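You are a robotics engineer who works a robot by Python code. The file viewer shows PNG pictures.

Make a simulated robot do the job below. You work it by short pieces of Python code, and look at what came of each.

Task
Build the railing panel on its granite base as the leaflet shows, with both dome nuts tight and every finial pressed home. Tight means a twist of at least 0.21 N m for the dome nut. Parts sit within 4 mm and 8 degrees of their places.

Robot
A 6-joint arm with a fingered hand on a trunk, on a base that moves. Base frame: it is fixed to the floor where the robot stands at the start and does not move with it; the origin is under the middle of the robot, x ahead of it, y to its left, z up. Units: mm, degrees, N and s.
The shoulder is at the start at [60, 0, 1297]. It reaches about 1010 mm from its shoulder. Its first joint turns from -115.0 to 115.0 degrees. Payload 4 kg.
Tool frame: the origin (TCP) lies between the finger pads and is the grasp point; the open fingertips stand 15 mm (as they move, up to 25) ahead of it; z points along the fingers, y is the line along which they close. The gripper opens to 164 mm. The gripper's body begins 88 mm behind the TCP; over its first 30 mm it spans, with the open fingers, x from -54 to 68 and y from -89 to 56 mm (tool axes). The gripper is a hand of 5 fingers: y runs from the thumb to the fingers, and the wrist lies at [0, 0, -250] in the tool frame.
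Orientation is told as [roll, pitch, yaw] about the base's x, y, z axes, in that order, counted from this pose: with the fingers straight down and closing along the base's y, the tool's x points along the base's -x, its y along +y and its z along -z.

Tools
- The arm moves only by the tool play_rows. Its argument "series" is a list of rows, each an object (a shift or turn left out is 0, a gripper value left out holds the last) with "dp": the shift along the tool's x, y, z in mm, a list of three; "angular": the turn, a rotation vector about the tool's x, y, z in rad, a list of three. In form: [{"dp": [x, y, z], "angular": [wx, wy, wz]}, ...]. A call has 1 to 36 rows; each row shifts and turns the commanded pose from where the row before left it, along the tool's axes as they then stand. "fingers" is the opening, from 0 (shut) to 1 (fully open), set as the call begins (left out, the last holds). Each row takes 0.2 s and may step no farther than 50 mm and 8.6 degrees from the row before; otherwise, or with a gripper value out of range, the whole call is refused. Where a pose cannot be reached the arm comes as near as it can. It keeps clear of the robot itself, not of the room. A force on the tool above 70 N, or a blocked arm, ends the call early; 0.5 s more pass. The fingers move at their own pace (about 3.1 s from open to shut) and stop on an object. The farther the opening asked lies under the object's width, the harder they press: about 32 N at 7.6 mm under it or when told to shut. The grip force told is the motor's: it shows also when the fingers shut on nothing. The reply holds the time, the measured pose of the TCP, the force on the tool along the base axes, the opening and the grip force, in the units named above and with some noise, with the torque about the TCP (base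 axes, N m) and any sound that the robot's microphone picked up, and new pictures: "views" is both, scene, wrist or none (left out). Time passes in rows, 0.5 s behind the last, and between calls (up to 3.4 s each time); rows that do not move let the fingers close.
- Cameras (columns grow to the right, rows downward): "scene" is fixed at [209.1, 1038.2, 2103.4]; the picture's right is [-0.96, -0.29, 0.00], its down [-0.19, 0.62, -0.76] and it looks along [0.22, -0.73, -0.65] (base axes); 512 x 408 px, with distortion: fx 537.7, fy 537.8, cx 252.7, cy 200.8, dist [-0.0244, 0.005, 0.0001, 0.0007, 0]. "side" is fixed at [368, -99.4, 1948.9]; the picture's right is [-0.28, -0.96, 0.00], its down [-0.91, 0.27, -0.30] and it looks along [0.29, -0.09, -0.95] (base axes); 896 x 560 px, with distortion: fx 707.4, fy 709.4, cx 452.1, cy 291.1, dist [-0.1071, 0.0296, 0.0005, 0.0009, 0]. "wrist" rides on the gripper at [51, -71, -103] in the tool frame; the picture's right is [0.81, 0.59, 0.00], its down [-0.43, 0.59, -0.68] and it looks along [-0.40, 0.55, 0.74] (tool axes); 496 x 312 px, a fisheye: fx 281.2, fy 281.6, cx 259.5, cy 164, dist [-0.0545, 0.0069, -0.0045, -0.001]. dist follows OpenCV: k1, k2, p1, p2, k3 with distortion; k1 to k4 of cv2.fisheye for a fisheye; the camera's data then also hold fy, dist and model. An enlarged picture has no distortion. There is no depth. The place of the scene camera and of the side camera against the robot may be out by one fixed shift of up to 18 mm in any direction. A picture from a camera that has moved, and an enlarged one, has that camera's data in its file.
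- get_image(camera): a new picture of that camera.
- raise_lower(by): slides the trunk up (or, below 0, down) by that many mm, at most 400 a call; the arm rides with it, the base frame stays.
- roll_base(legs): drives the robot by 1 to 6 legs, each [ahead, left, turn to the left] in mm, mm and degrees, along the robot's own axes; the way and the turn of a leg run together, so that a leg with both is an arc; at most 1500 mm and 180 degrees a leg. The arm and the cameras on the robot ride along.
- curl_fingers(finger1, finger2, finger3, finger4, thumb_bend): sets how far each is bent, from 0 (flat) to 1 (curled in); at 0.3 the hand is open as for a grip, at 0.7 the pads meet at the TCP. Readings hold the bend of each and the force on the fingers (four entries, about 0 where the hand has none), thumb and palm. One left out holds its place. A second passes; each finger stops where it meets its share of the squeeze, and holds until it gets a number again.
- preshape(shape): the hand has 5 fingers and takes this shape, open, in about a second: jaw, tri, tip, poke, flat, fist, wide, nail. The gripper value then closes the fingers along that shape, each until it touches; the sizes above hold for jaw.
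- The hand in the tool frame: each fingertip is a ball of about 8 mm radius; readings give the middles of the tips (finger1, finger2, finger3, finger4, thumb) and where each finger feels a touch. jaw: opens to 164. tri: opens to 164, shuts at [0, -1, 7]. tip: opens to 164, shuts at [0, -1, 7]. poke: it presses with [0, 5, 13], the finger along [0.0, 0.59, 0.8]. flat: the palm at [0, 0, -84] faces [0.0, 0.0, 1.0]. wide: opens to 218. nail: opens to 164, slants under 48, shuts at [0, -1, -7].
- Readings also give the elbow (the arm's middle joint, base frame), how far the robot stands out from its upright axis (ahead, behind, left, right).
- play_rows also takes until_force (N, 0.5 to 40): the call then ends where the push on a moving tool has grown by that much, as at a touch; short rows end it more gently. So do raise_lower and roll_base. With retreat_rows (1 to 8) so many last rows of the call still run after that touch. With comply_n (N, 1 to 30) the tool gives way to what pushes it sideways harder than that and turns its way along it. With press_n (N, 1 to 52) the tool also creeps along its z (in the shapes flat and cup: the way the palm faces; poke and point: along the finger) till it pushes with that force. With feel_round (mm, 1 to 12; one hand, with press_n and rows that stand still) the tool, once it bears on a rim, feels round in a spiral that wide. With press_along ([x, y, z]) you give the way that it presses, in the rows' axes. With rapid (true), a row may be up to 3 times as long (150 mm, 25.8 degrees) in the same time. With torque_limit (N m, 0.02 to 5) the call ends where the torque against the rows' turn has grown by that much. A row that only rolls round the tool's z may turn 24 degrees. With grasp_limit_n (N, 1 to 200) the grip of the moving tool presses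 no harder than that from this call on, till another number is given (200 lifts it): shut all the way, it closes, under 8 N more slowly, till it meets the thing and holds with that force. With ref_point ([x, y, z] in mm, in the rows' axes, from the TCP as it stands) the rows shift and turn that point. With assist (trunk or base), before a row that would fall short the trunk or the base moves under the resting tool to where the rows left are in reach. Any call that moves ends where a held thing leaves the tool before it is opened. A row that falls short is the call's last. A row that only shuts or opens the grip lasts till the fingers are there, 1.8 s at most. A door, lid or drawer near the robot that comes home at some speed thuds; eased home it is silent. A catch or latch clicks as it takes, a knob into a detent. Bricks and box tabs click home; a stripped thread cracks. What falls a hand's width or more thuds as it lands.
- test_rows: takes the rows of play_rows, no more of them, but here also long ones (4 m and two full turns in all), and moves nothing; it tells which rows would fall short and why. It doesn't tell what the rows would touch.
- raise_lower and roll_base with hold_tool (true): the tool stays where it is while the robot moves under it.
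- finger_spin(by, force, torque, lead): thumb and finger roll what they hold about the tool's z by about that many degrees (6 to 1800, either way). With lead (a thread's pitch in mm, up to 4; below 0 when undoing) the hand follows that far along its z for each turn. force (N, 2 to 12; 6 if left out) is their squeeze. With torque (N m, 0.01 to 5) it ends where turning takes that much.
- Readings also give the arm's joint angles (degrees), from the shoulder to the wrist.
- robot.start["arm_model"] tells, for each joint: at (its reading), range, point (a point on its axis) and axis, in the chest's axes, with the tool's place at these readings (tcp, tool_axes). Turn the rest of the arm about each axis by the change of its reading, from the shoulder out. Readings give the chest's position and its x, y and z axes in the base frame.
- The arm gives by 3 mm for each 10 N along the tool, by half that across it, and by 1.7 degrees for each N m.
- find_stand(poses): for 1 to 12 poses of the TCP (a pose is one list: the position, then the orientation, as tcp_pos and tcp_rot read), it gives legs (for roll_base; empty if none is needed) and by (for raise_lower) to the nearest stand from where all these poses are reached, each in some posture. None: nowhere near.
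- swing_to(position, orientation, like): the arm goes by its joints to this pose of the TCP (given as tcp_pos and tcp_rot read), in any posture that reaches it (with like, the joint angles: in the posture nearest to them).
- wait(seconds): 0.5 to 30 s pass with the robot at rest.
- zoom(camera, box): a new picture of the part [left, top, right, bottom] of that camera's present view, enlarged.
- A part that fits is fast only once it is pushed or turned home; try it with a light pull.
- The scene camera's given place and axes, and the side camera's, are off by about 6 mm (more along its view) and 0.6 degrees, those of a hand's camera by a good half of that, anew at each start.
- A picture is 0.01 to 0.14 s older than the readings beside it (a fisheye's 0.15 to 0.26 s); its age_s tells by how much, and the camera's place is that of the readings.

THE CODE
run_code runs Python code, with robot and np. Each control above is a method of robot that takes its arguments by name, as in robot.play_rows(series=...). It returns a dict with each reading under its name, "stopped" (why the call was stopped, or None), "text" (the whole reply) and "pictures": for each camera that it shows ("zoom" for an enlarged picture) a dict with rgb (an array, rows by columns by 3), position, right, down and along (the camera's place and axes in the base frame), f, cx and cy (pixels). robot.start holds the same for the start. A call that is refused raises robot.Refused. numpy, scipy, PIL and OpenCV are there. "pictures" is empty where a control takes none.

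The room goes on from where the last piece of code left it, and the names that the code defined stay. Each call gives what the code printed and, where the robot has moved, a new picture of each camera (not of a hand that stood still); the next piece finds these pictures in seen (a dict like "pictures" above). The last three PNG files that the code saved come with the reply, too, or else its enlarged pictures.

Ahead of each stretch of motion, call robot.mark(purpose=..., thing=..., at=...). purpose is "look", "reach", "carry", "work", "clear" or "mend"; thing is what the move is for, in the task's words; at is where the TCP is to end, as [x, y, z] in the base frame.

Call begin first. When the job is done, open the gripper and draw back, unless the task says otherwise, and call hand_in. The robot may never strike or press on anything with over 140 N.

Request:
begin()

```text
The code runs in /workdir/runs/start0.
time_s: 0.0
tcp_pos: [242.6, -401.3, 1156.8]
tcp_rot: [0.0, 0.0, -0.1]
wrist_force: [-0.2, 0.0, -0.4]
moment: [0.0, 0.02, 0.02]
width: 163.9
finger_force: 0.1
shape: jaw
bend: [0.3, 0.3, 0.3, 0.3, 0.3]
finger forces: [0.1, 0.0, 0.1, 0.0, 0.0, 0.0]
fingertips: [[85.1, -28.0, 7.4], [53.7, 72.6, 6.7], [-53.9, 72.6, 7.5], [-84.5, -27.5, 7.8], [-1.0, -89.7, 6.1]]
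joint angles: [65.5, 10.8, 0.0, 119.0, 0.0, 50.1, -155.5]
elbow: [101.7, -96.7, 1635.1]
trunk travel left (down, up): [-825.0, 165.0]
robot x, y, heading: [-0.6, 0.5, 0.1]
stands out: [339.0, 308.0, 308.0, 500.0]
chest position: [1.7, -0.4, 1296.2]
chest axes: [[1.0, 0.0, -0.0003], [0.0, 1.0, 0.0005], [0.0003, -0.0005, 1.0]]
at 0 s; pictures: scene, wrist, side
```

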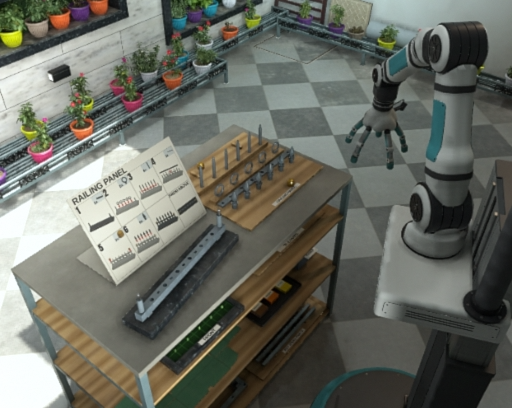

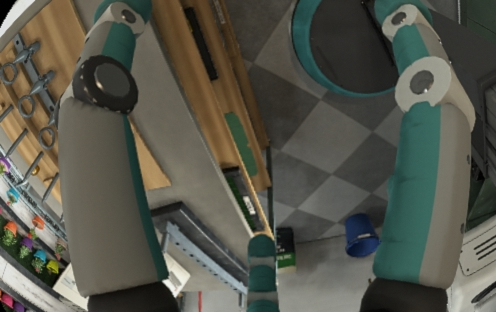

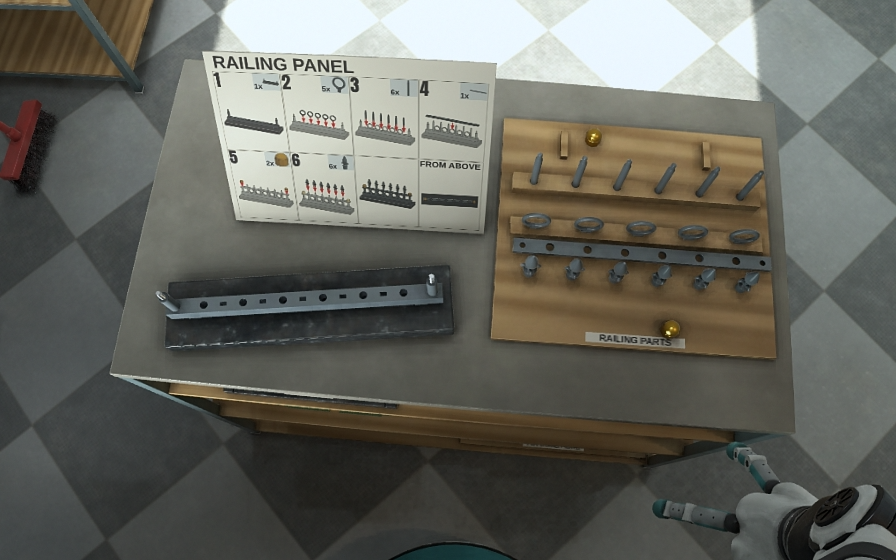

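```python
from PIL import Image
import cv2
def save(p,name):
    Image.fromarray(np.asarray(p['rgb']).astype(np.uint8)).save(name)
r=robot.zoom(camera='side',box=[195,40,505,240]); save(r['pictures']['zoom'],'a.png')
print({k:(v if k!='rgb' else v.shape) for k,v in r['pictures']['zoom'].items()})
r=robot.zoom(camera='side',box=[485,110,795,370]); save(r['pictures']['zoom'],'b.png')
r=robot.zoom(camera='side',box=[145,245,465,365]); save(r['pictures']['zoom'],'c.png')
print(robot.start.keys()); print(robot.start['arm_model'])
```

```text
{'position': array([ 368. ,  -99.4, 1948.9]), 'right': array([-0.2832, -0.9591,  0.    ]), 'down': array([-0.9148,  0.2701, -0.3002]), 'along': array([ 0.2879, -0.085 , -0.9539]), 'f': 1927.0, 'cx': 735.5, 'cy': 702.0, 'age_s': 0.037, 'rgb': (563, 896, 3)}
dict_keys(['stopped', 'text', 'time_s', 'tcp_pos', 'tcp_rot', 'wrist_force', 'moment', 'width', 'finger_force', 'shape', 'bend', 'finger forces', 'fingertips', 'joint angles', 'elbow', 'trunk travel left (down, up)', 'robot x, y, heading', 'stands out', 'chest position', 'chest axes', 'pictures', 'arm_model'])
{'at': [65.51, 10.84, 0.0, 119.04, -0.01, 50.12, -155.51], 'range': [[-112.0, 112.0], [-18.0, 155.0], [0.0, 0.0], [2.0, 147.0], [-164.0, 164.0], [-81.0, 81.0], [-172.0, 172.0]], 'point': [[59.7, 0.5, -99.7], [59.7, 0.6, 0.3], [67.9, -17.5, 104.3], [102.9, -94.5, 339.5], [154.5, -207.5, 286.6], [242.0, -399.6, 110.4], [242.0, -399.6, 40.4]], 'axis': [[0.0003, -0.0005, -1.0], [0.91, 0.4146, 0.0], [0.0, 0.0, 0.0], [0.91, 0.4146, 0.0], [0.3183, -0.6986, -0.6408], [0.91, 0.4146, -0.0001], [0.0002, -0.0005, -1.0]], 'slides': [False, False, False, False, False, False, False], 'tcp': [242.0, -399.7, -139.6], 'tool_axes': [[-1.0, -0.0001, -0.0002], [-0.0001, 1.0, -0.0005], [0.0002, -0.0005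, -1.0]]}
at 0 s; pictures: a.png, b.png, c.png
```

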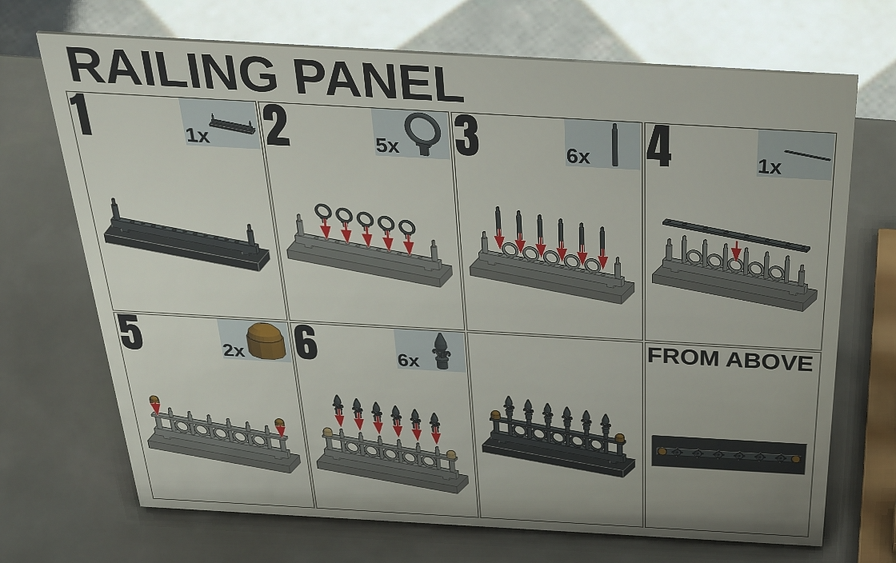

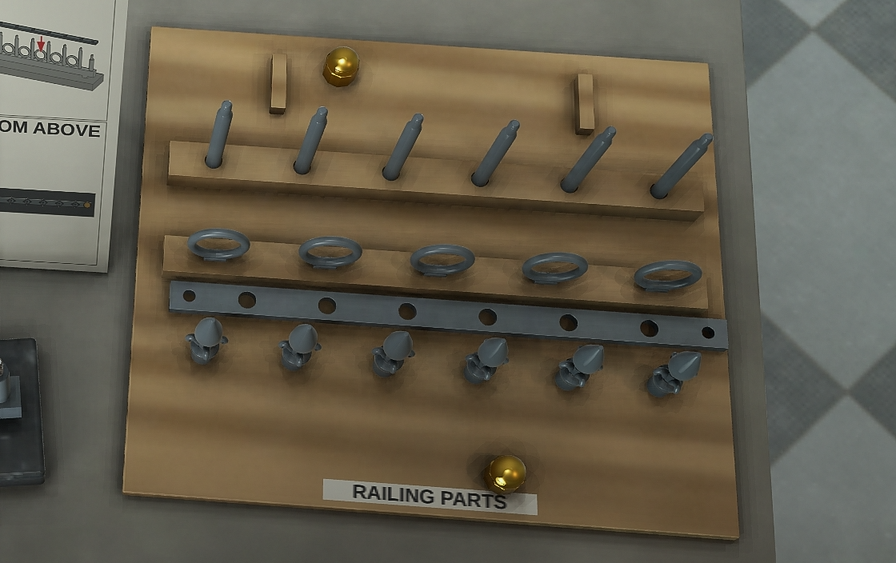

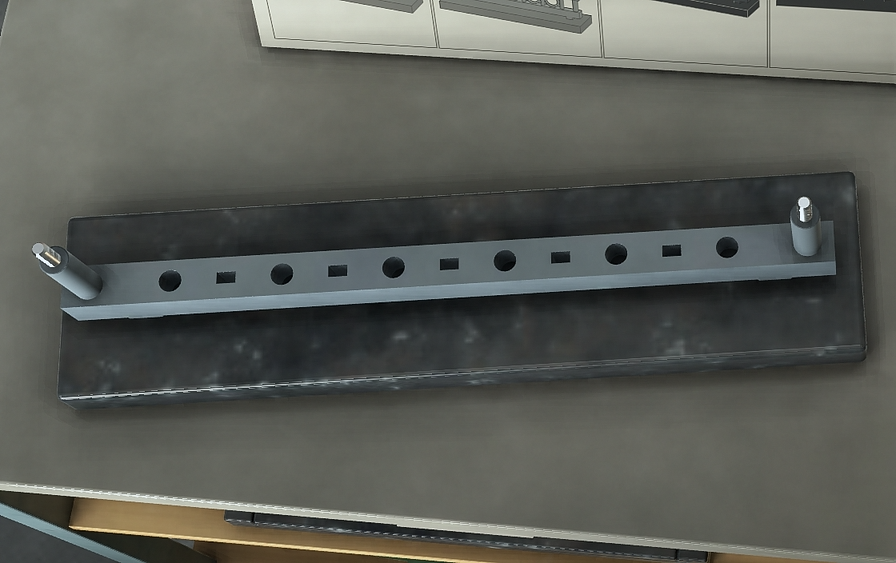

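```python
Z={}
def zm(cam,box,name):
    r=robot.zoom(camera=cam,box=box); p=r['pictures']['zoom']; Z[name]=p; save(p,name+'.png'); return p
zm('side',[205,65,355,155],'l1'); zm('side',[345,70,495,160],'l2'); zm('side',[220,140,370,230],'l3')
```

```text
at 0 s; pictures: l1.png, l2.png, l3.png
```

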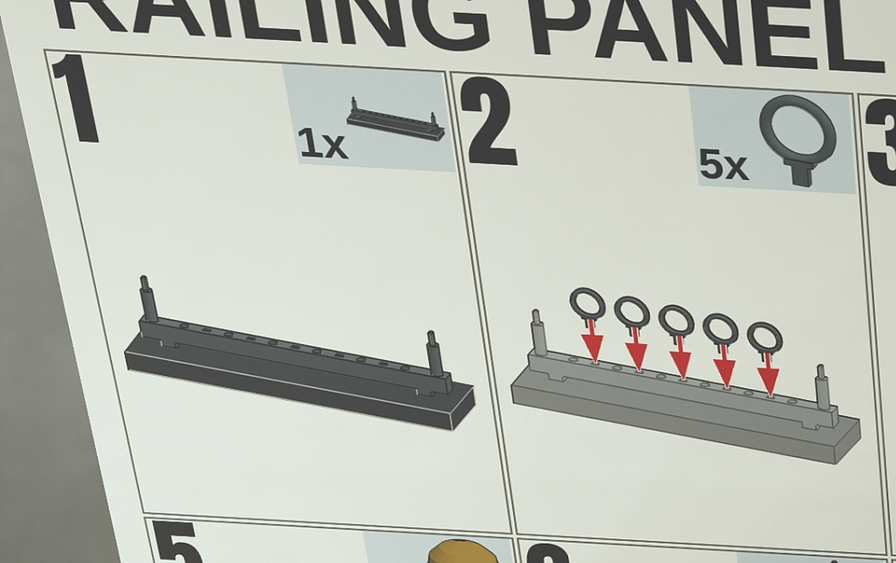

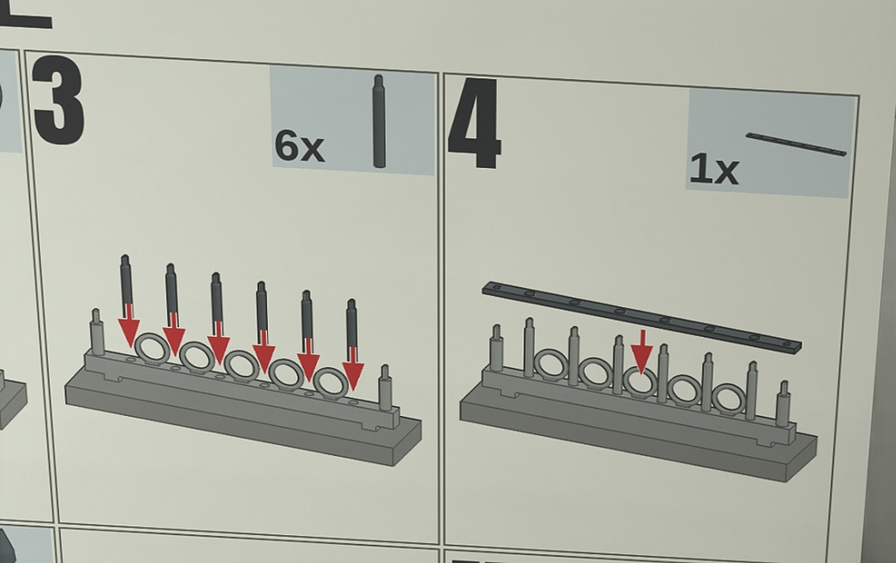

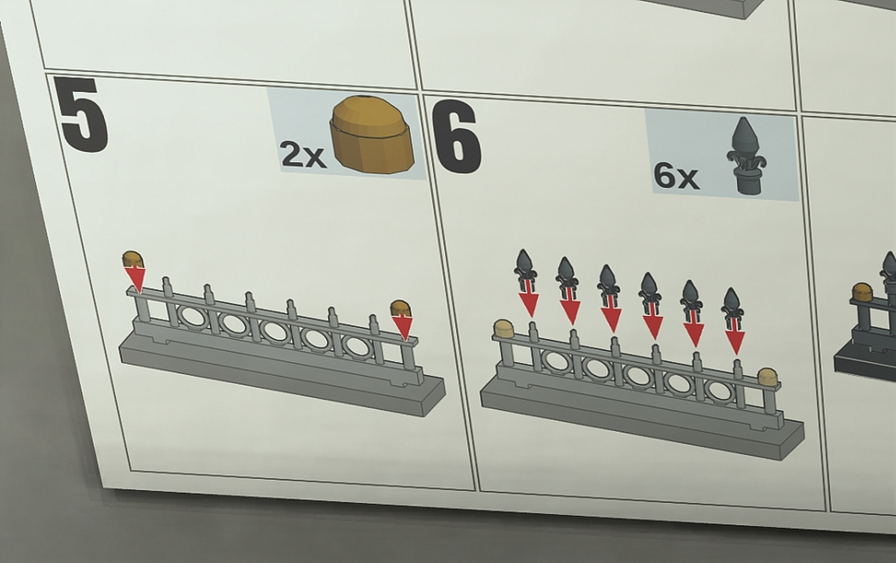

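```python
zm('side',[350,145,500,235],'l4'); zm('scene',[185,115,325,226],'s1'); zm('scene',[110,205,265,345],'s2')
```

```text
at 0 s; pictures: l4.png, s1.png, s2.png
```

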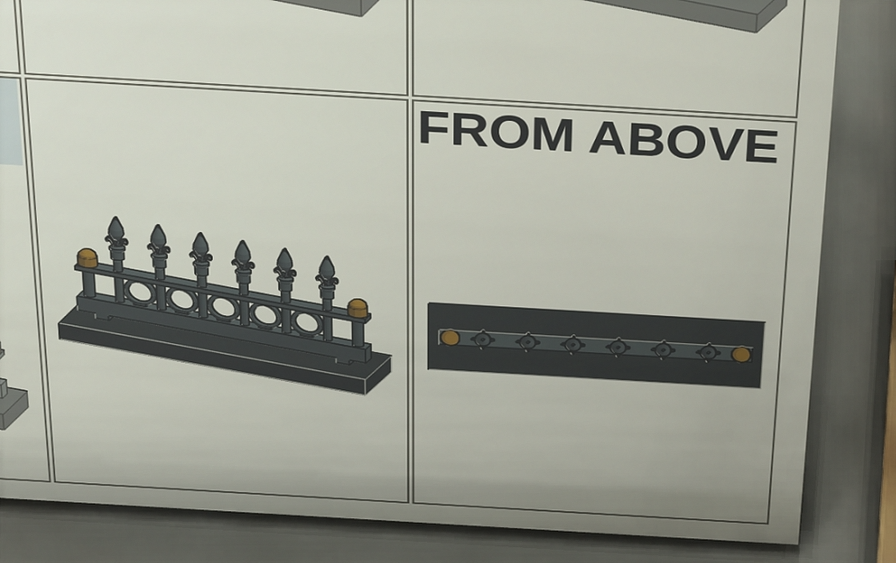

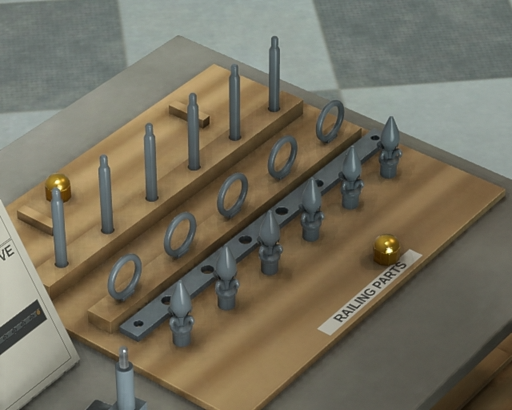

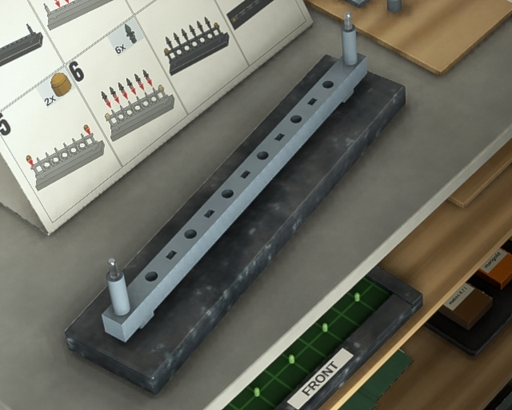

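```python
zm('side',[500,205,650,299],'t1'); zm('side',[635,215,785,309],'t2'); zm('scene',[195,160,280,228],'s3')
```

```text
at 0 s; pictures: t1.png, t2.png, s3.png
```

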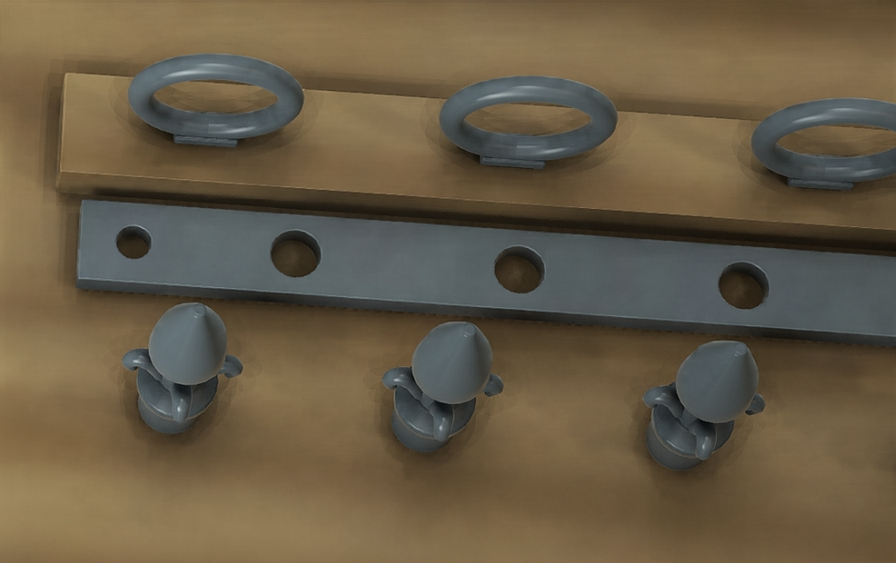

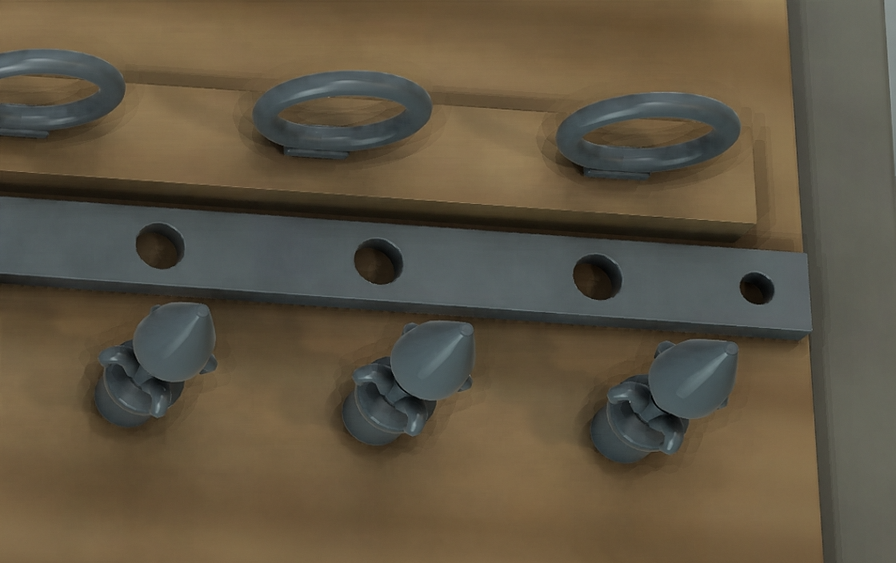

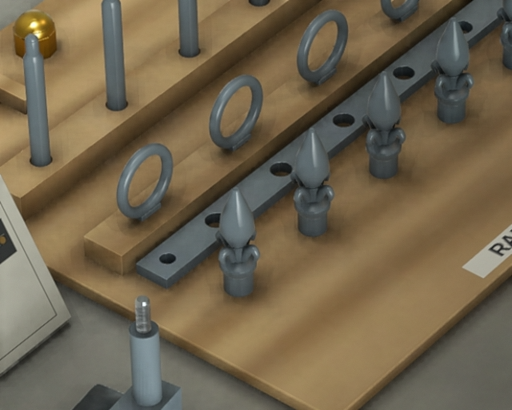

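```python
zm('side',[505,115,655,209],'t3'); zm('side',[630,125,780,219],'t4'); zm('scene',[230,120,315,188],'s4')
```

```text
at 0 s; pictures: t3.png, t4.png, s4.png
```

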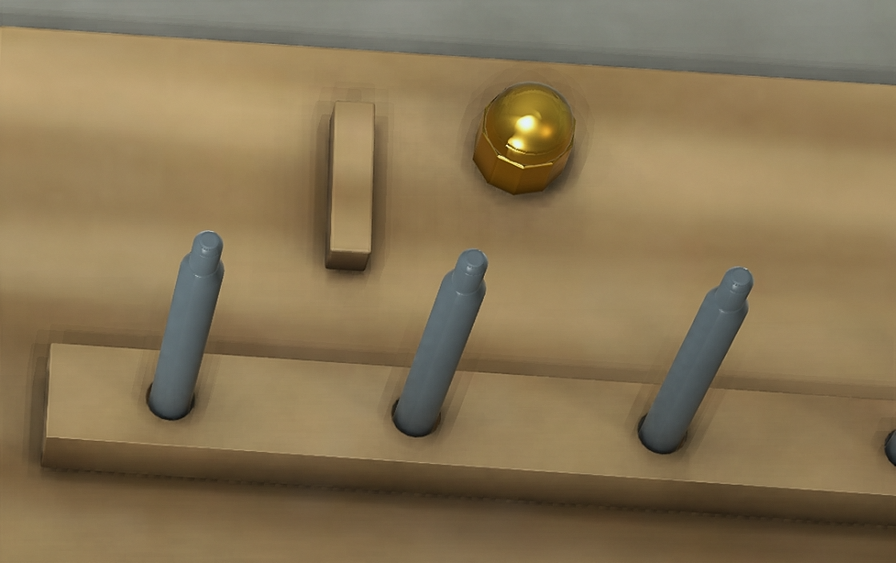

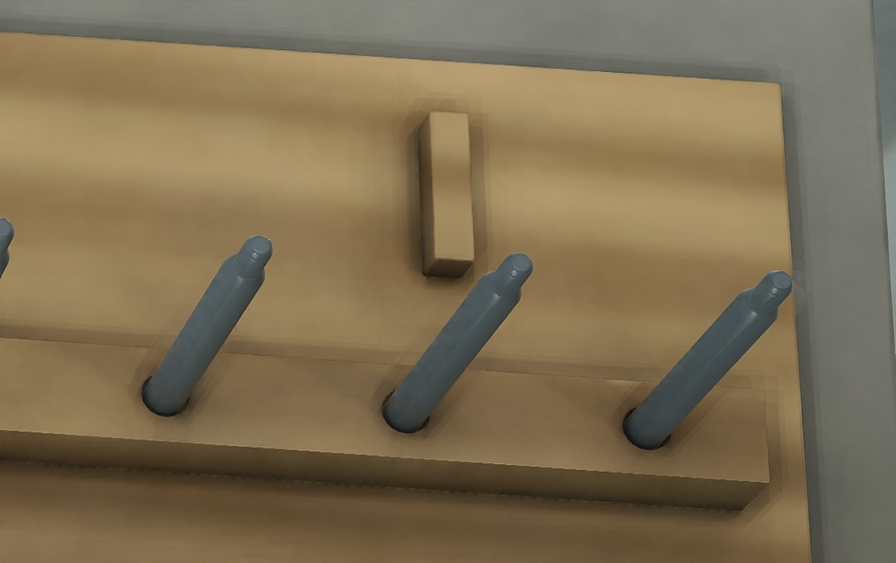

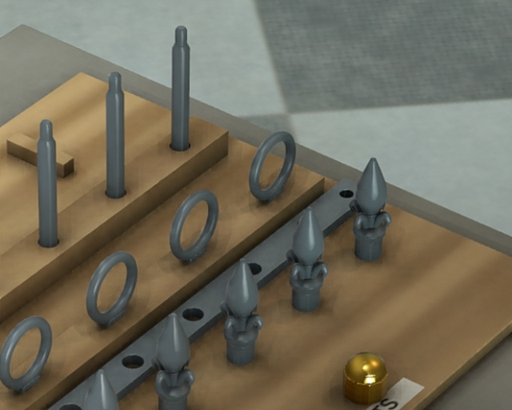

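```python
zm('side',[150,260,300,354],'b1'); zm('side',[305,250,455,344],'b2'); zm('scene',[165,200,250,268],'s5')
```

```text
at 0 s; pictures: b1.png, b2.png, s5.png
```

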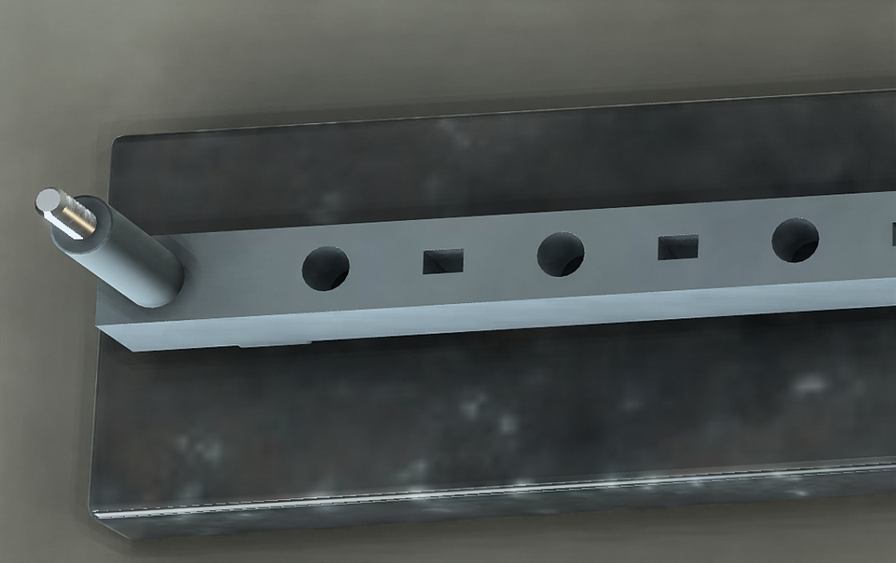

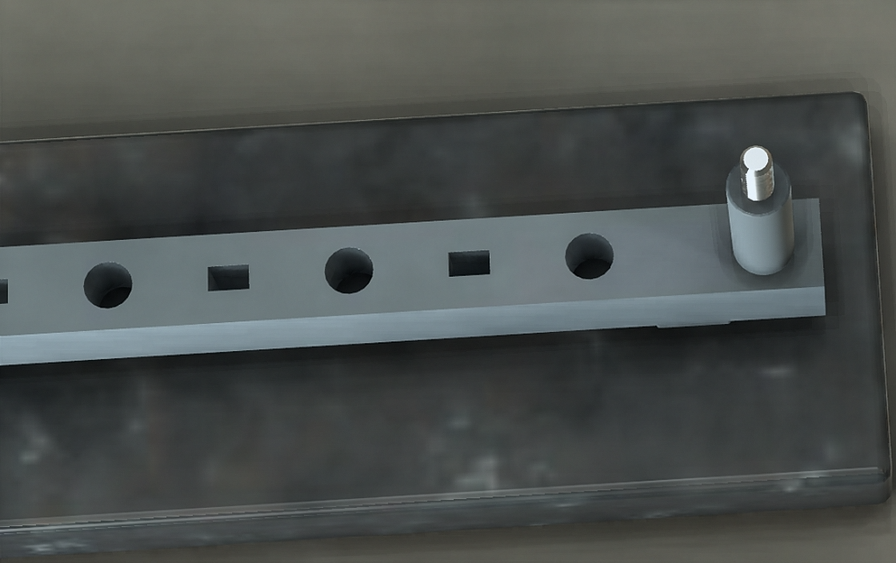

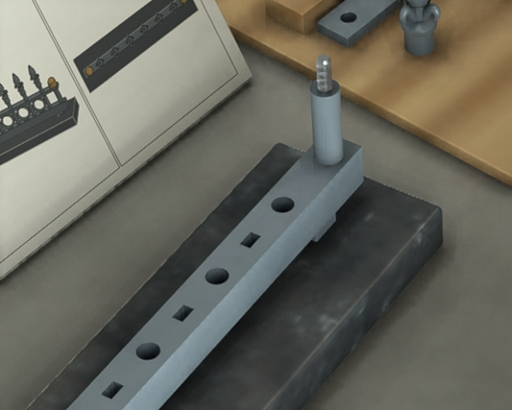

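```python
np.set_printoptions(precision=1,suppress=True,linewidth=160)
def ray(p,u,v):
    d=np.array(p['right'])*(u-p['cx'])/p['f']+np.array(p['down'])*(v-p['cy'])/p['f']+np.array(p['along'])
    return np.array(p['position'],float), d/np.linalg.norm(d)
def tri(*obs):
    A=np.zeros((3,3));b=np.zeros(3);rs=[]
    for n,u,v in obs:
        o,d=ray(Z[n] if isinstance(n,str) else n,u,v); M=np.eye(3)-np.outer(d,d);A+=M;b+=M@o;rs.append((o,M))
    x=np.linalg.solve(A,b); return x,max(np.linalg.norm(M@(x-o)) for o,M in rs)
def onz(n,u,v,z):
    o,d=ray(Z[n] if isinstance(n,str) else n,u,v); return o+d*(z-o[2])/d[2]
def proj(p,x):
    p=Z[p] if isinstance(p,str) else p
    q=np.array(x)-p['position']; z=q@p['along']; return np.array([p['cx']+p['f']*(q@p['right'])/z,p['cy']+p['f']*(q@p['down'])/z])
pts={'studR top':[('b2',756,158),('s5',324,59)],
'hole6':[('b2',589,256),('s5',283,204)],
'slot5':[('b2',469,263),('s5',250,240)],
'hole5':[('b2',349,270),('s5',217,276)],
'hole4':[('b2',108,285),('s5',148,351)],
'hole1':[('b1',326,268),('s2',152,276)],
'studL top':[('b1',49,200),('s2',112,261)],
'rail end L':[('t1',133,241),('s3',167,259)],
'rail end R':[('t2',757,288),('s4',347,194)],
'fin1 tip':[('t1',199,310),('s3',237,190)],
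'fin6 tip':[('t2',732,348),('s4',374,158)],
'pick6 tip':[('t4',781,281),('s4',181,29)],
'pick6 hole':[('t4',647,427),('s4',180,146)],
'pick1 hole':[('t3',171,398),('s3',40,161)],
'pick1 tip':[('t3',208,241),('s3',31,37)],
'ring1 c':[('t1',216,97),('s3',145,182)],
'ring5 c':[('t2',648,133),('s4',272,166)],
'ringblock corner':[('t1',60,172),('s3',124,256)],
'tray corner':[('t4',780,83),('s4',82,72)],
'granite corner':[('b2',880,468),('s5',440,208)],
}
for k,o in pts.items(): 
    x,e=tri(*o); print(k,x,round(e,1))
for k in ['b2','s5']: print({a:b for a,b in Z[k].items() if a!='rgb'})
```

```text
studR top [ 692.3 -163.8  975.7] 0.3
hole6 [ 702.  -119.3  907.3] 0.8
slot5 [709.2 -88.9 906.8] 0.8
hole5 [716.  -58.5 907. ] 0.7
hole4 [729.7   2.4 907.3] 0.8
hole1 [770.7 184.6 908.6] 0.7
studL top [781.  228.9 977.9] 0.6
rail end L [ 742.7 -331.5  854.8] 0.5
rail end R [ 599.6 -711.3  851.5] 0.5
fin1 tip [ 696.2 -327.8  921.9] 0.2
fin6 tip [ 571.4 -659.5  920.1] 0.6
pick6 tip [ 718.7 -716.9  955.6] 0.3
pick6 hole [ 718.5 -716.7  863. ] 0.3
pick1 hole [ 843.4 -384.2  865.4] 0.4
pick1 tip [ 842.7 -383.3  960.4] 0.3
ring1 c [ 765.7 -360.   886.3] 0.3
ring5 c [ 644.8 -683.1  883.5] 0.7
ringblock corner [ 764.4 -316.3  864.3] 0.0
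tray corner [ 820.9 -815.1  842.3] 0.3
granite corner [ 634.7 -178.5  869.5] 0.0
{'position': array([ 368. ,  -99.4, 1948.9]), 'right': array([-0.3, -1. ,  0. ]), 'down': array([-0.9,  0.3, -0.3]), 'along': array([ 0.3, -0.1, -1. ]), 'f': 4200.2, 'cx': 878.5, 'cy': 246.5, 'age_s': 0.037}
{'position': array([ 209.1, 1038.2, 2103.4]), 'right': array([-1. , -0.3,  0. ]), 'down': array([-0.2,  0.6, -0.8]), 'along': array([ 0.2, -0.7, -0.6]), 'f': 3233.4, 'cx': 528.2, 'cy': 4.9, 'age_s': 0.027}
at 0 s; pictures: none, as the robot has not moved
```

```python
zm('side',[630,430,830,556],'h1'); zm('scene',[335,100,420,178],'h2'); zm('scene',[120,150,370,408],'tb')
S=robot.start
from scipy.spatial.transform import Rotation as Rot
R0=np.diag([-1.,1,-1])
def Rof(rot): return Rot.from_euler('xyz',rot,degrees=True).as_matrix()@R0
for t in S['fingertips']:
    w=np.array(S['tcp_pos'])+Rof(S['tcp_rot'])@np.array(t); print(w,proj('h1',w),proj('h2',w))
print({k:{a:b for a,b in v.items() if a!='rgb'} for k,v in S['pictures'].items()})
```

```text
[ 157.5 -429.2 1149.4] [769.1 801.4] [410.2 250.2]
[ 189.  -328.6 1150.1] [345.2 793.9] [339.2 335.7]
[ 296.6 -328.8 1149.3] [182.9 357.5] [150.9 304.3]
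[ 327.1 -428.9 1149. ] [491.7 129.8] [125.9 204.3]
[ 243.4 -491.  1150.7] [847.1 378.2] [277.1 170.7]
{'scene': {'position': array([ 209.1, 1038.2, 2103.4]), 'right': array([-1. , -0.3,  0. ]), 'down': array([-0.2,  0.6, -0.8]), 'along': array([ 0.2, -0.7, -0.6]), 'f': 537.7, 'cx': 252.7, 'cy': 200.8, 'fy': 537.8, 'dist': array([-0.,  0.,  0.,  0.,  0.]), 'model': 'radial', 'age_s': 0.027}, 'wrist': {'position': array([ 189.3, -470.8, 1261. ]), 'right': array([-0.8,  0.6,  0. ]), 'down': array([0.4, 0.6, 0.7]), 'along': array([ 0.4,  0.5, -0.7]), 'f': 281.2, 'cx': 259.5, 'cy': 164.0, 'fy': 281.6, 'dist': array([-0.1,  0. , -0. , -0. ]), 'model': 'fisheye', 'age_s': 0.173}, 'side': {'position': array([ 368. ,  -99.4, 1948.9]), 'right': array([-0.3, -1. ,  0. ]), 'down': array([-0.9,  0.3, -0.3]), 'along': array([ 0.3, -0.1, -1. ]), 'f': 707.4, 'cx': 452.1, 'cy': 291.1, 'fy': 709.4, 'dist': array([-0.1,  0. ,  0. ,  0. ,  0. ]), 'model': 'radial', 'age_s': 0.037}}
at 0 s; pictures: h1.png, h2.png, tb.png
```

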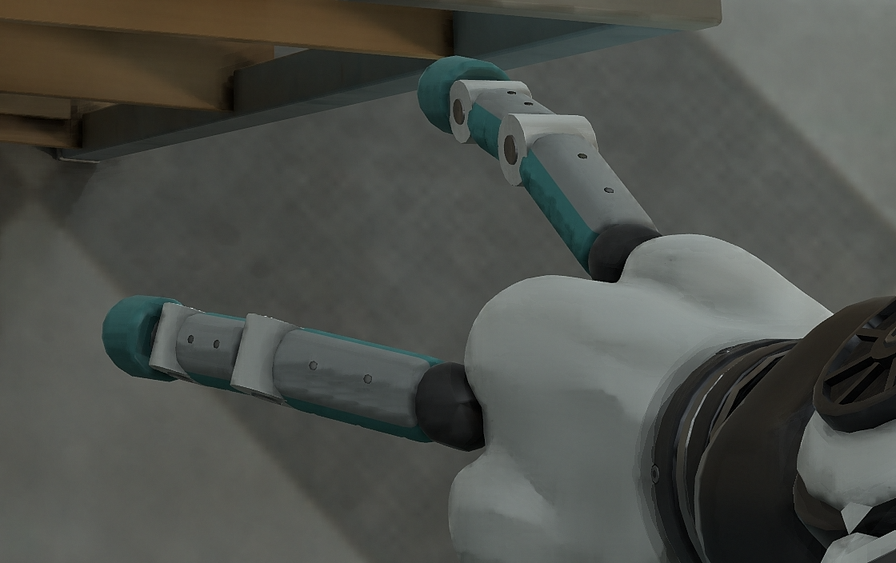

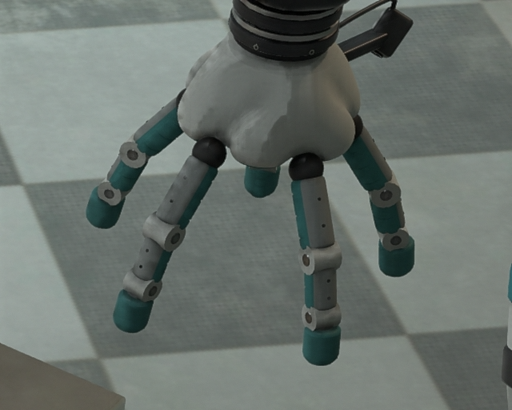

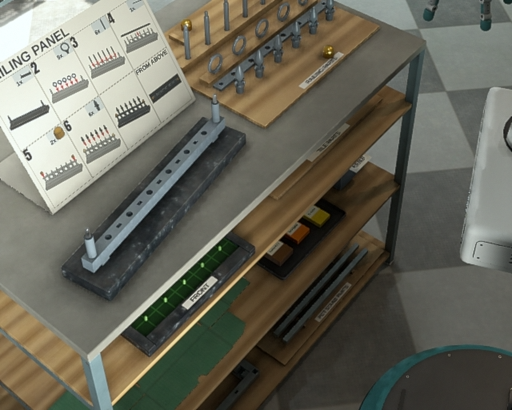

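```python
T=[np.array(S['tcp_pos'])+Rof(S['tcp_rot'])@np.array(t) for t in S['fingertips']]
x,e=tri(('h1',145,338),('h2',131,317)); print(T[2]-x,e)
x,e=tri(('h1',455,98),('h2',103,213)); print(T[3]-x,e)
zm('side',[100,40,810,485],'all'); zm('scene',[0,110,360,397],'alls')
zm('side',[600,290,750,384],'t5'); zm('side',[230,255,380,349],'b3');zm('side',[565,210,715,304],'t6');zm('side',[565,120,715,214],'t7')
zm('scene',[115,270,200,338],'s6');zm('scene',[140,235,225,303],'s7');zm('scene',[180,135,265,203],'s8');zm('scene',[230,145,315,213],'s9')
save(Z['all'],'all.png');save(Z['alls'],'alls.png');save(Z['t5'],'t5.png')
```

```text
[-8.2 -6.   6.7] 1.4728393325541187
[-11.3  -3.7   6.3] 1.2118018087202023
at 0 s; pictures: all.png, alls.png, t5.png
```

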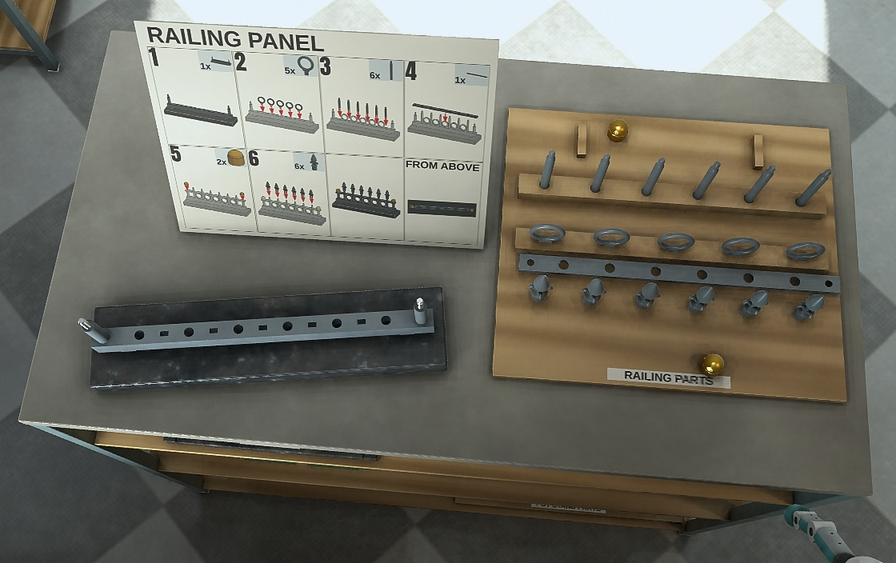

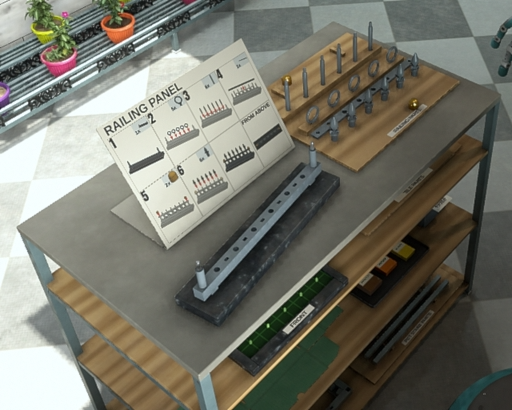

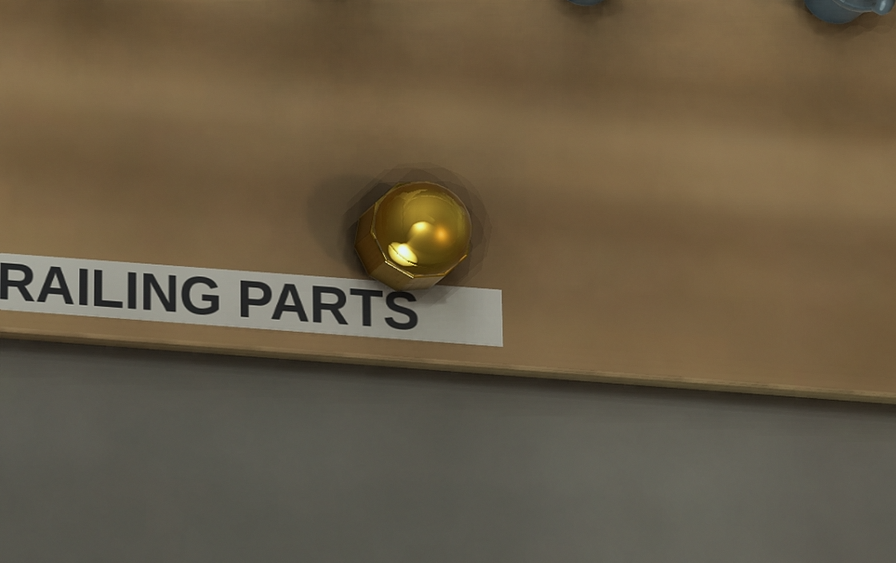

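```python
pts2={'tabFL':[('all',19,421),('alls',199,374)],'tabFR':[('all',871,493),('alls',501,95)],'tabBL':[('all',111,30),('alls',17,228)],'tabBR':[('all',846,85),('alls',334,22)],
'leafTL':[('all',135,21),('alls',97,128)],'leafTR':[('all',499,40),('alls',241,39)],'leafBL':[('all',179,231),('alls',166,249)],'leafBR':[('all',484,248),('alls',296,149)],
'nutN':[('t5',421,230),('s4',365,371)],'nutF':[('t3',529,125),('s3',34,28)],
'trayFL':[('all',493,375),('alls',356,170)],'trayFR':[('all',846,401),('alls',459,80)],'trayBR':[('all',829,128),('alls',340,32)]}
P={}
for k,o in {**pts,**pts2}.items():
    x,e=tri(*o);P[k]=x
    if k in pts2: print(k,x,round(e,1))
d=P['tabFL']-P['tabFR']; print(np.degrees(np.arctan2(d[1],d[0]))-90)
d=P['pick1 hole']-P['pick6 hole']; print(np.degrees(np.arctan2(d[1],d[0]))-90,np.linalg.norm(d)/5)
d=P['hole1']-P['hole6']; print(np.degrees(np.arctan2(d[1],d[0]))-90,np.linalg.norm(d)/5)
off=np.array([-9.5,-5,6.5])
poses=[list(P[k]+off)+[0,0,y] for k,y in [('pick6 tip',70),('pick1 tip',70),('studL top',77),('studR top',77),('nutF',70),('fin6 tip',70),('nutN',70),('ring5 c',70)]]
try:
    r=robot.find_stand(poses=[[float(a) for a in p] for p in poses]); print(r['text'])
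except Exception as ex: print(ex)
poses=[p[:5]+[p[5]-180] for p in poses]
r=robot.find_stand(poses=[[float(a) for a in p] for p in poses]); print(r['text'])
```

```text
tabFL [726.2 374.4 842.4] 1.4
tabFR [ 325.4 -657.2  830.9] 0.4
tabBL [1286.2  157.8  837.4] 1.2
tabBR [ 885.4 -877.7  830.3] 1.2
leafTL [1067.6   66.5 1109.6] 0.7
leafTR [ 926.9 -329.4 1103.8] 0.5
leafBL [929.7 121.6 845.7] 1.2
leafBR [ 786.2 -280.7  832.9] 2.1
nutN [ 537.9 -514.9  862. ] 1.2
nutF [ 898.9 -514.7  862.6] 0.1
trayFL [ 609.6 -236.1  847.4] 2.1
trayFR [ 445.  -667.3  848.7] 1.6
trayBR [ 837.4 -824.5  830.5] 9.7
-21.228642344519884
-20.592077359395617 71.04870863304637
-12.752720467133472 62.30901598203904
legs: None
by: None
legs: None
by: None
at 0 s; pictures: scene, wrist, side
```

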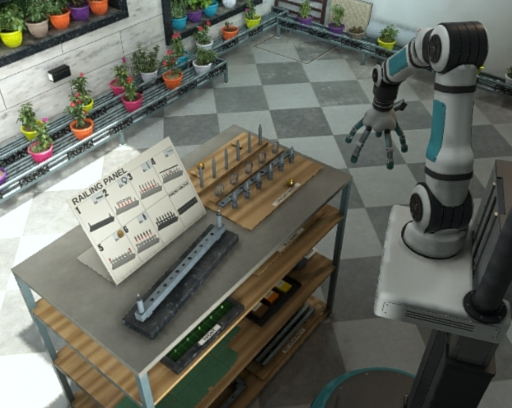

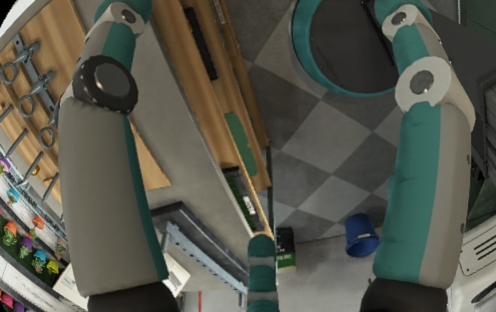

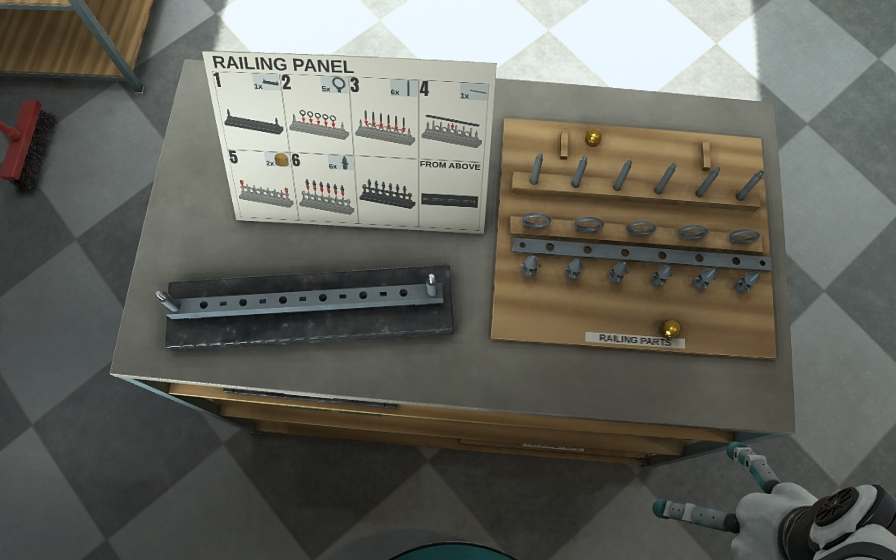

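```python
am=S['arm_model']
JA=np.array(am['at']);JP=np.array(am['point']);JX=np.array(am['axis']);JR=np.array(am['range'])
def fk(q):
    R=np.eye(3);t=np.zeros(3)
    for i in range(7):
        if np.linalg.norm(JX[i])<.5: continue
        Ri=Rot.from_rotvec(JX[i]/np.linalg.norm(JX[i])*np.radians(q[i]-JA[i])).as_matrix()
        t=t+R@(JP[i]-Ri@JP[i]);R=R@Ri
    return R@np.array(am['tcp'])+t, R@np.array(am['tool_axes']).T
# reach with the hand straight down: horizontal distance against height under the shoulder
res=[]
for q2 in np.arange(0,120,.5):
    for q4 in [2,5,10,15,20,25,30,40]:
        q6=180-q2-q4
        if abs(q6)<=81:
            p,R=fk([0,q2,0,q4,0,q6,0]); res.append((p[0]-59.7,p[2],q2,q4,q6))
res=np.array(res)
for z in [-250,-300,-330,-350,-380,-400,-430,-460,-500,-550]:
    m=res[abs(res[:,1]-z)<5]
    if len(m): print(z,m[np.argmax(m[:,0])])
a=np.radians(-20.6); N=np.array([np.cos(a),np.sin(a),0]);U=np.array([-np.sin(a),np.cos(a),0])
for k,x in P.items(): print(k,np.array([(x+off)@N,(x+off)@U,x[2]+off[2]]))
for i in range(4):
    r=robot.get_image(camera='wrist'); print(r['text'][:200],r['pictures']['wrist']['position'])
```

```text
-250 [ 759.  -251.8   79.5   20.    80.5]
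-300 [ 759.3 -296.    85.5   15.    79.5]
-330 [ 757.  -326.9   90.5   10.    79.5]
-350 [ 754.7 -346.7   92.    10.    78. ]
-380 [ 750.3 -375.2   91.5   15.    73.5]
-400 [ 746.1 -399.1   96.    10.    74. ]
-430 [ 740.4 -425.1   98.    10.    72. ]
-460 [ 732.  -457.2  100.5   10.    69.5]
-500 [ 720.2 -495.2  103.5   10.    66.5]
-550 [ 700.3 -546.8  105.    15.    60. ]
studR top [698.5  82.2 982.2]
hole6 [691.9 127.3 913.8]
slot5 [688.  158.3 913.3]
hole5 [683.7 189.1 913.5]
hole4 [675.1 251.  913.8]
hole1 [649.4 435.9 915.1]
studL top [643.4 481.  984.4]
rail end L [804.7 -57.  861.3]
rail end R [ 804.4 -462.9  858. ]
fin1 tip [759.9 -69.9 928.4]
fin6 tip [ 759.8 -424.3  926.6]
pick6 tip [ 917.8 -426.2  962.1]
pick6 hole [ 917.6 -426.1  869.5]
pick1 hole [917.5 -70.9 871.9]
pick1 tip [916.5 -70.3 966.9]
ring1 c [836.3 -75.6 892.8]
ring5 c [ 836.7 -420.6  890. ]
ringblock corner [819.7 -35.2 870.8]
tray corner [1048.  -482.2  848.8]
granite corner [649.8  48.2 876. ]
tabFL [540.9 598.  848.9]
tabFR [ 528.7 -508.7  837.4]
tabBL [1141.3  592.2  843.9]
tabBR [1130.4 -518.1  836.8]
leafTL [ 968.8  429.9 1116.1]
leafTR [ 976.4    9.7 1110.3]
leafBL [820.3 432.9 852.2]
leafBR [827.5   5.9 839.4]
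nutN [ 677.5 -300.8  868.5]
nutF [1015.4 -173.6  869.1]
trayFL [646.5 -14.5 853.9]
trayFR [ 644.2 -476.1  855.2]
trayBR [1066.8 -485.1  837. ]
taken [ 189.3 -470.8 1261. ]
taken [ 189.3 -470.8 1261. ]
taken [ 189.3 -470.8 1261. ]
taken [ 189.3 -470.8 1261. ]
at 0 s; pictures: none, as the robot has not moved
```

```python
def W(n,u,z): return n*N+u*U+np.array([0,0,z])
def NU(x): x=np.array(x,float); return np.array([x@N,x@U,x[2]])
LOG=[]
def show(r,full=False):
    global last
    last=r; LOG.append({k:v for k,v in r.items() if k!='pictures'})
    if full: print(r['text']); return r
    print('t',r['time_s'],'stop',r['stopped'],'| nuz',NU(r['tcp_pos']),'rot',r['tcp_rot'],'F',NU(r['wrist_force']),'M',r['moment'],'w',r['width'],'grip',r['finger_force'],r['finger forces'])
    extra=[l for l in r['text'].split('\n') if l.split(':')[0] not in S and not l.startswith('at ')]
    if extra: print('   ',extra)
    return r
robot.mark(purpose='reach',thing='first ring',at=[float(v) for v in W(836,-76,905)])
r=show(robot.roll_base(legs=[[123,-166,-20.6]]),True)
r=show(robot.preshape(shape='tip'),True)
zm('scene',[250,60,400,180],'h3')
```

```text
time_s: 2.0
tcp_pos: [176.4, -645.5, 1156.0]
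tcp_rot: [0.1, 0.1, -20.5]
wrist_force: [-0.6, -0.3, 0.3]
moment: [0.02, 0.02, 0.01]
width: 163.9
finger_force: 0.1
shape: jaw
bend: [0.3, 0.3, 0.3, 0.3, 0.3]
finger forces: [0.1, 0.0, 0.0, 0.0, 0.1, 0.0]
fingertips: [[85.1, -28.0, 7.4], [53.7, 72.6, 6.7], [-53.9, 72.6, 7.5], [-84.5, -27.5, 7.8], [-1.0, -89.7, 6.1]]
joint angles: [65.5, 10.9, 0.0, 119.0, 0.0, 50.2, -155.5]
elbow: [151.9, -307.0, 1637.8]
trunk travel left (down, up): [-825.0, 165.0]
robot x, y, heading: [89.5, -184.7, -20.3]
stands out: [340.0, 337.0, 313.0, 500.0]
chest position: [89.4, -185.2, 1296.8]
chest axes: [[0.9368, -0.35, -0.0005], [0.35, 0.9368, 0.0008], [0.0002, -0.0009, 1.0]]
time_s: 2.9
tcp_pos: [176.0, -643.1, 1156.6]
tcp_rot: [0.0, 0.0, -20.5]
wrist_force: [0.0, -0.5, 0.2]
moment: [0.0, 0.03, -0.01]
width: 163.9
finger_force: 0.1
shape: tip
bend: [0.08, 0.3, 0.3, 0.08, 0.22]
finger forces: [0.0, 0.0, 0.1, 0.0, 0.1, 0.0]
fingertips: [[108.1, -36.6, -7.0], [53.7, 72.6, 6.7], [-53.9, 72.6, 7.5], [-109.3, -36.0, -7.2], [-1.0, -89.7, 6.1]]
joint angles: [65.5, 10.9, 0.0, 119.0, 0.0, 50.2, -155.5]
elbow: [150.1, -307.1, 1637.2]
trunk travel left (down, up): [-825.0, 165.0]
robot x, y, heading: [89.6, -184.8, -20.3]
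stands out: [365.0, 337.0, 313.0, 500.0]
chest position: [89.4, -184.7, 1296.8]
chest axes: [[0.9368, -0.3498, -0.0003], [0.3498, 0.9368, 0.0005], [0.0001, -0.0005, 1.0]]
at 3 s; pictures: scene, wrist, side, h3.png
```

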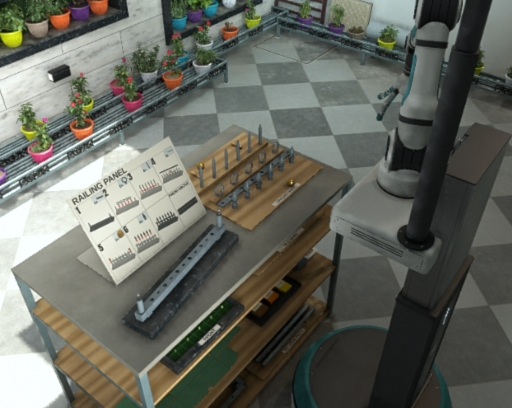

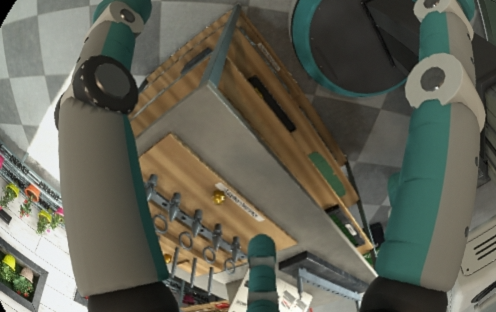

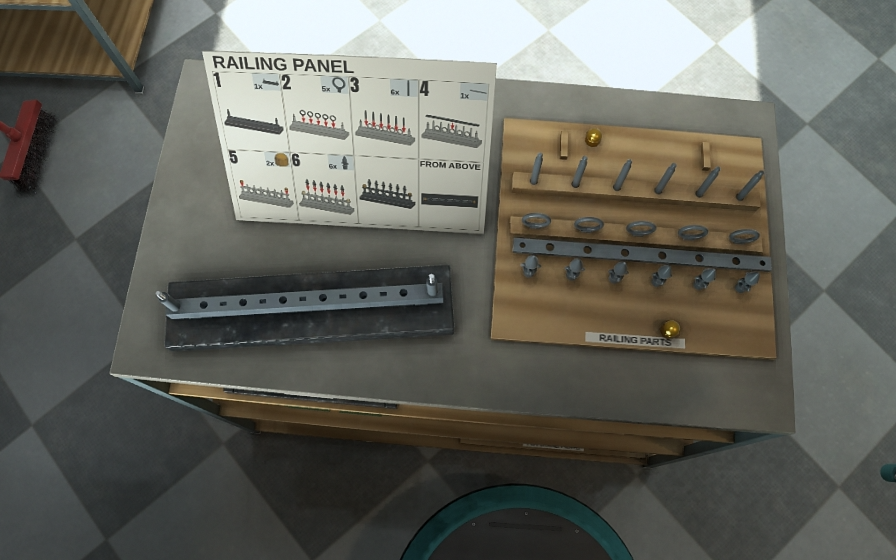

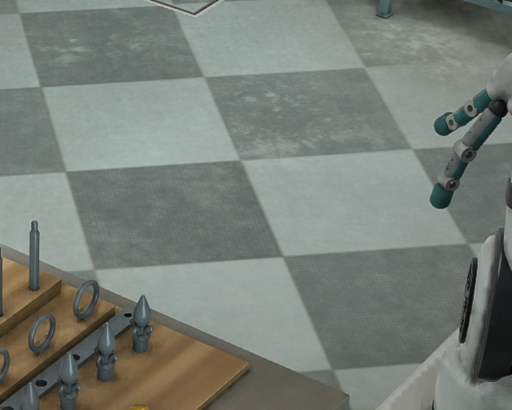

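```python
zm('side',[400,380,700,560],'g1'); zm('scene',[240,250,440,408],'g2'); zm('wrist',[150,0,400,157],'g3')
for z in [0,100,200,300,400,600,840]:
    print(z,[proj('g1',W(n,-141,z)-off) for n in (149+308,535)])
```

```text
0 [array([345.6, 316.8]), array([349.4, 229.8])]
100 [array([355.8, 312.4]), array([359.6, 220.9])]
200 [array([367.2, 307.5]), array([371., 211.])]
300 [array([379.8, 302. ]), array([383.8, 199.9])]
400 [array([394.1, 295.9]), array([398.1, 187.5])]
600 [array([428.9, 280.8]), array([432.8, 157.3])]
840 [array([486.8, 255.8]), array([490.3, 107.3])]
at 3 s; pictures: g1.png, g2.png, g3.png
```

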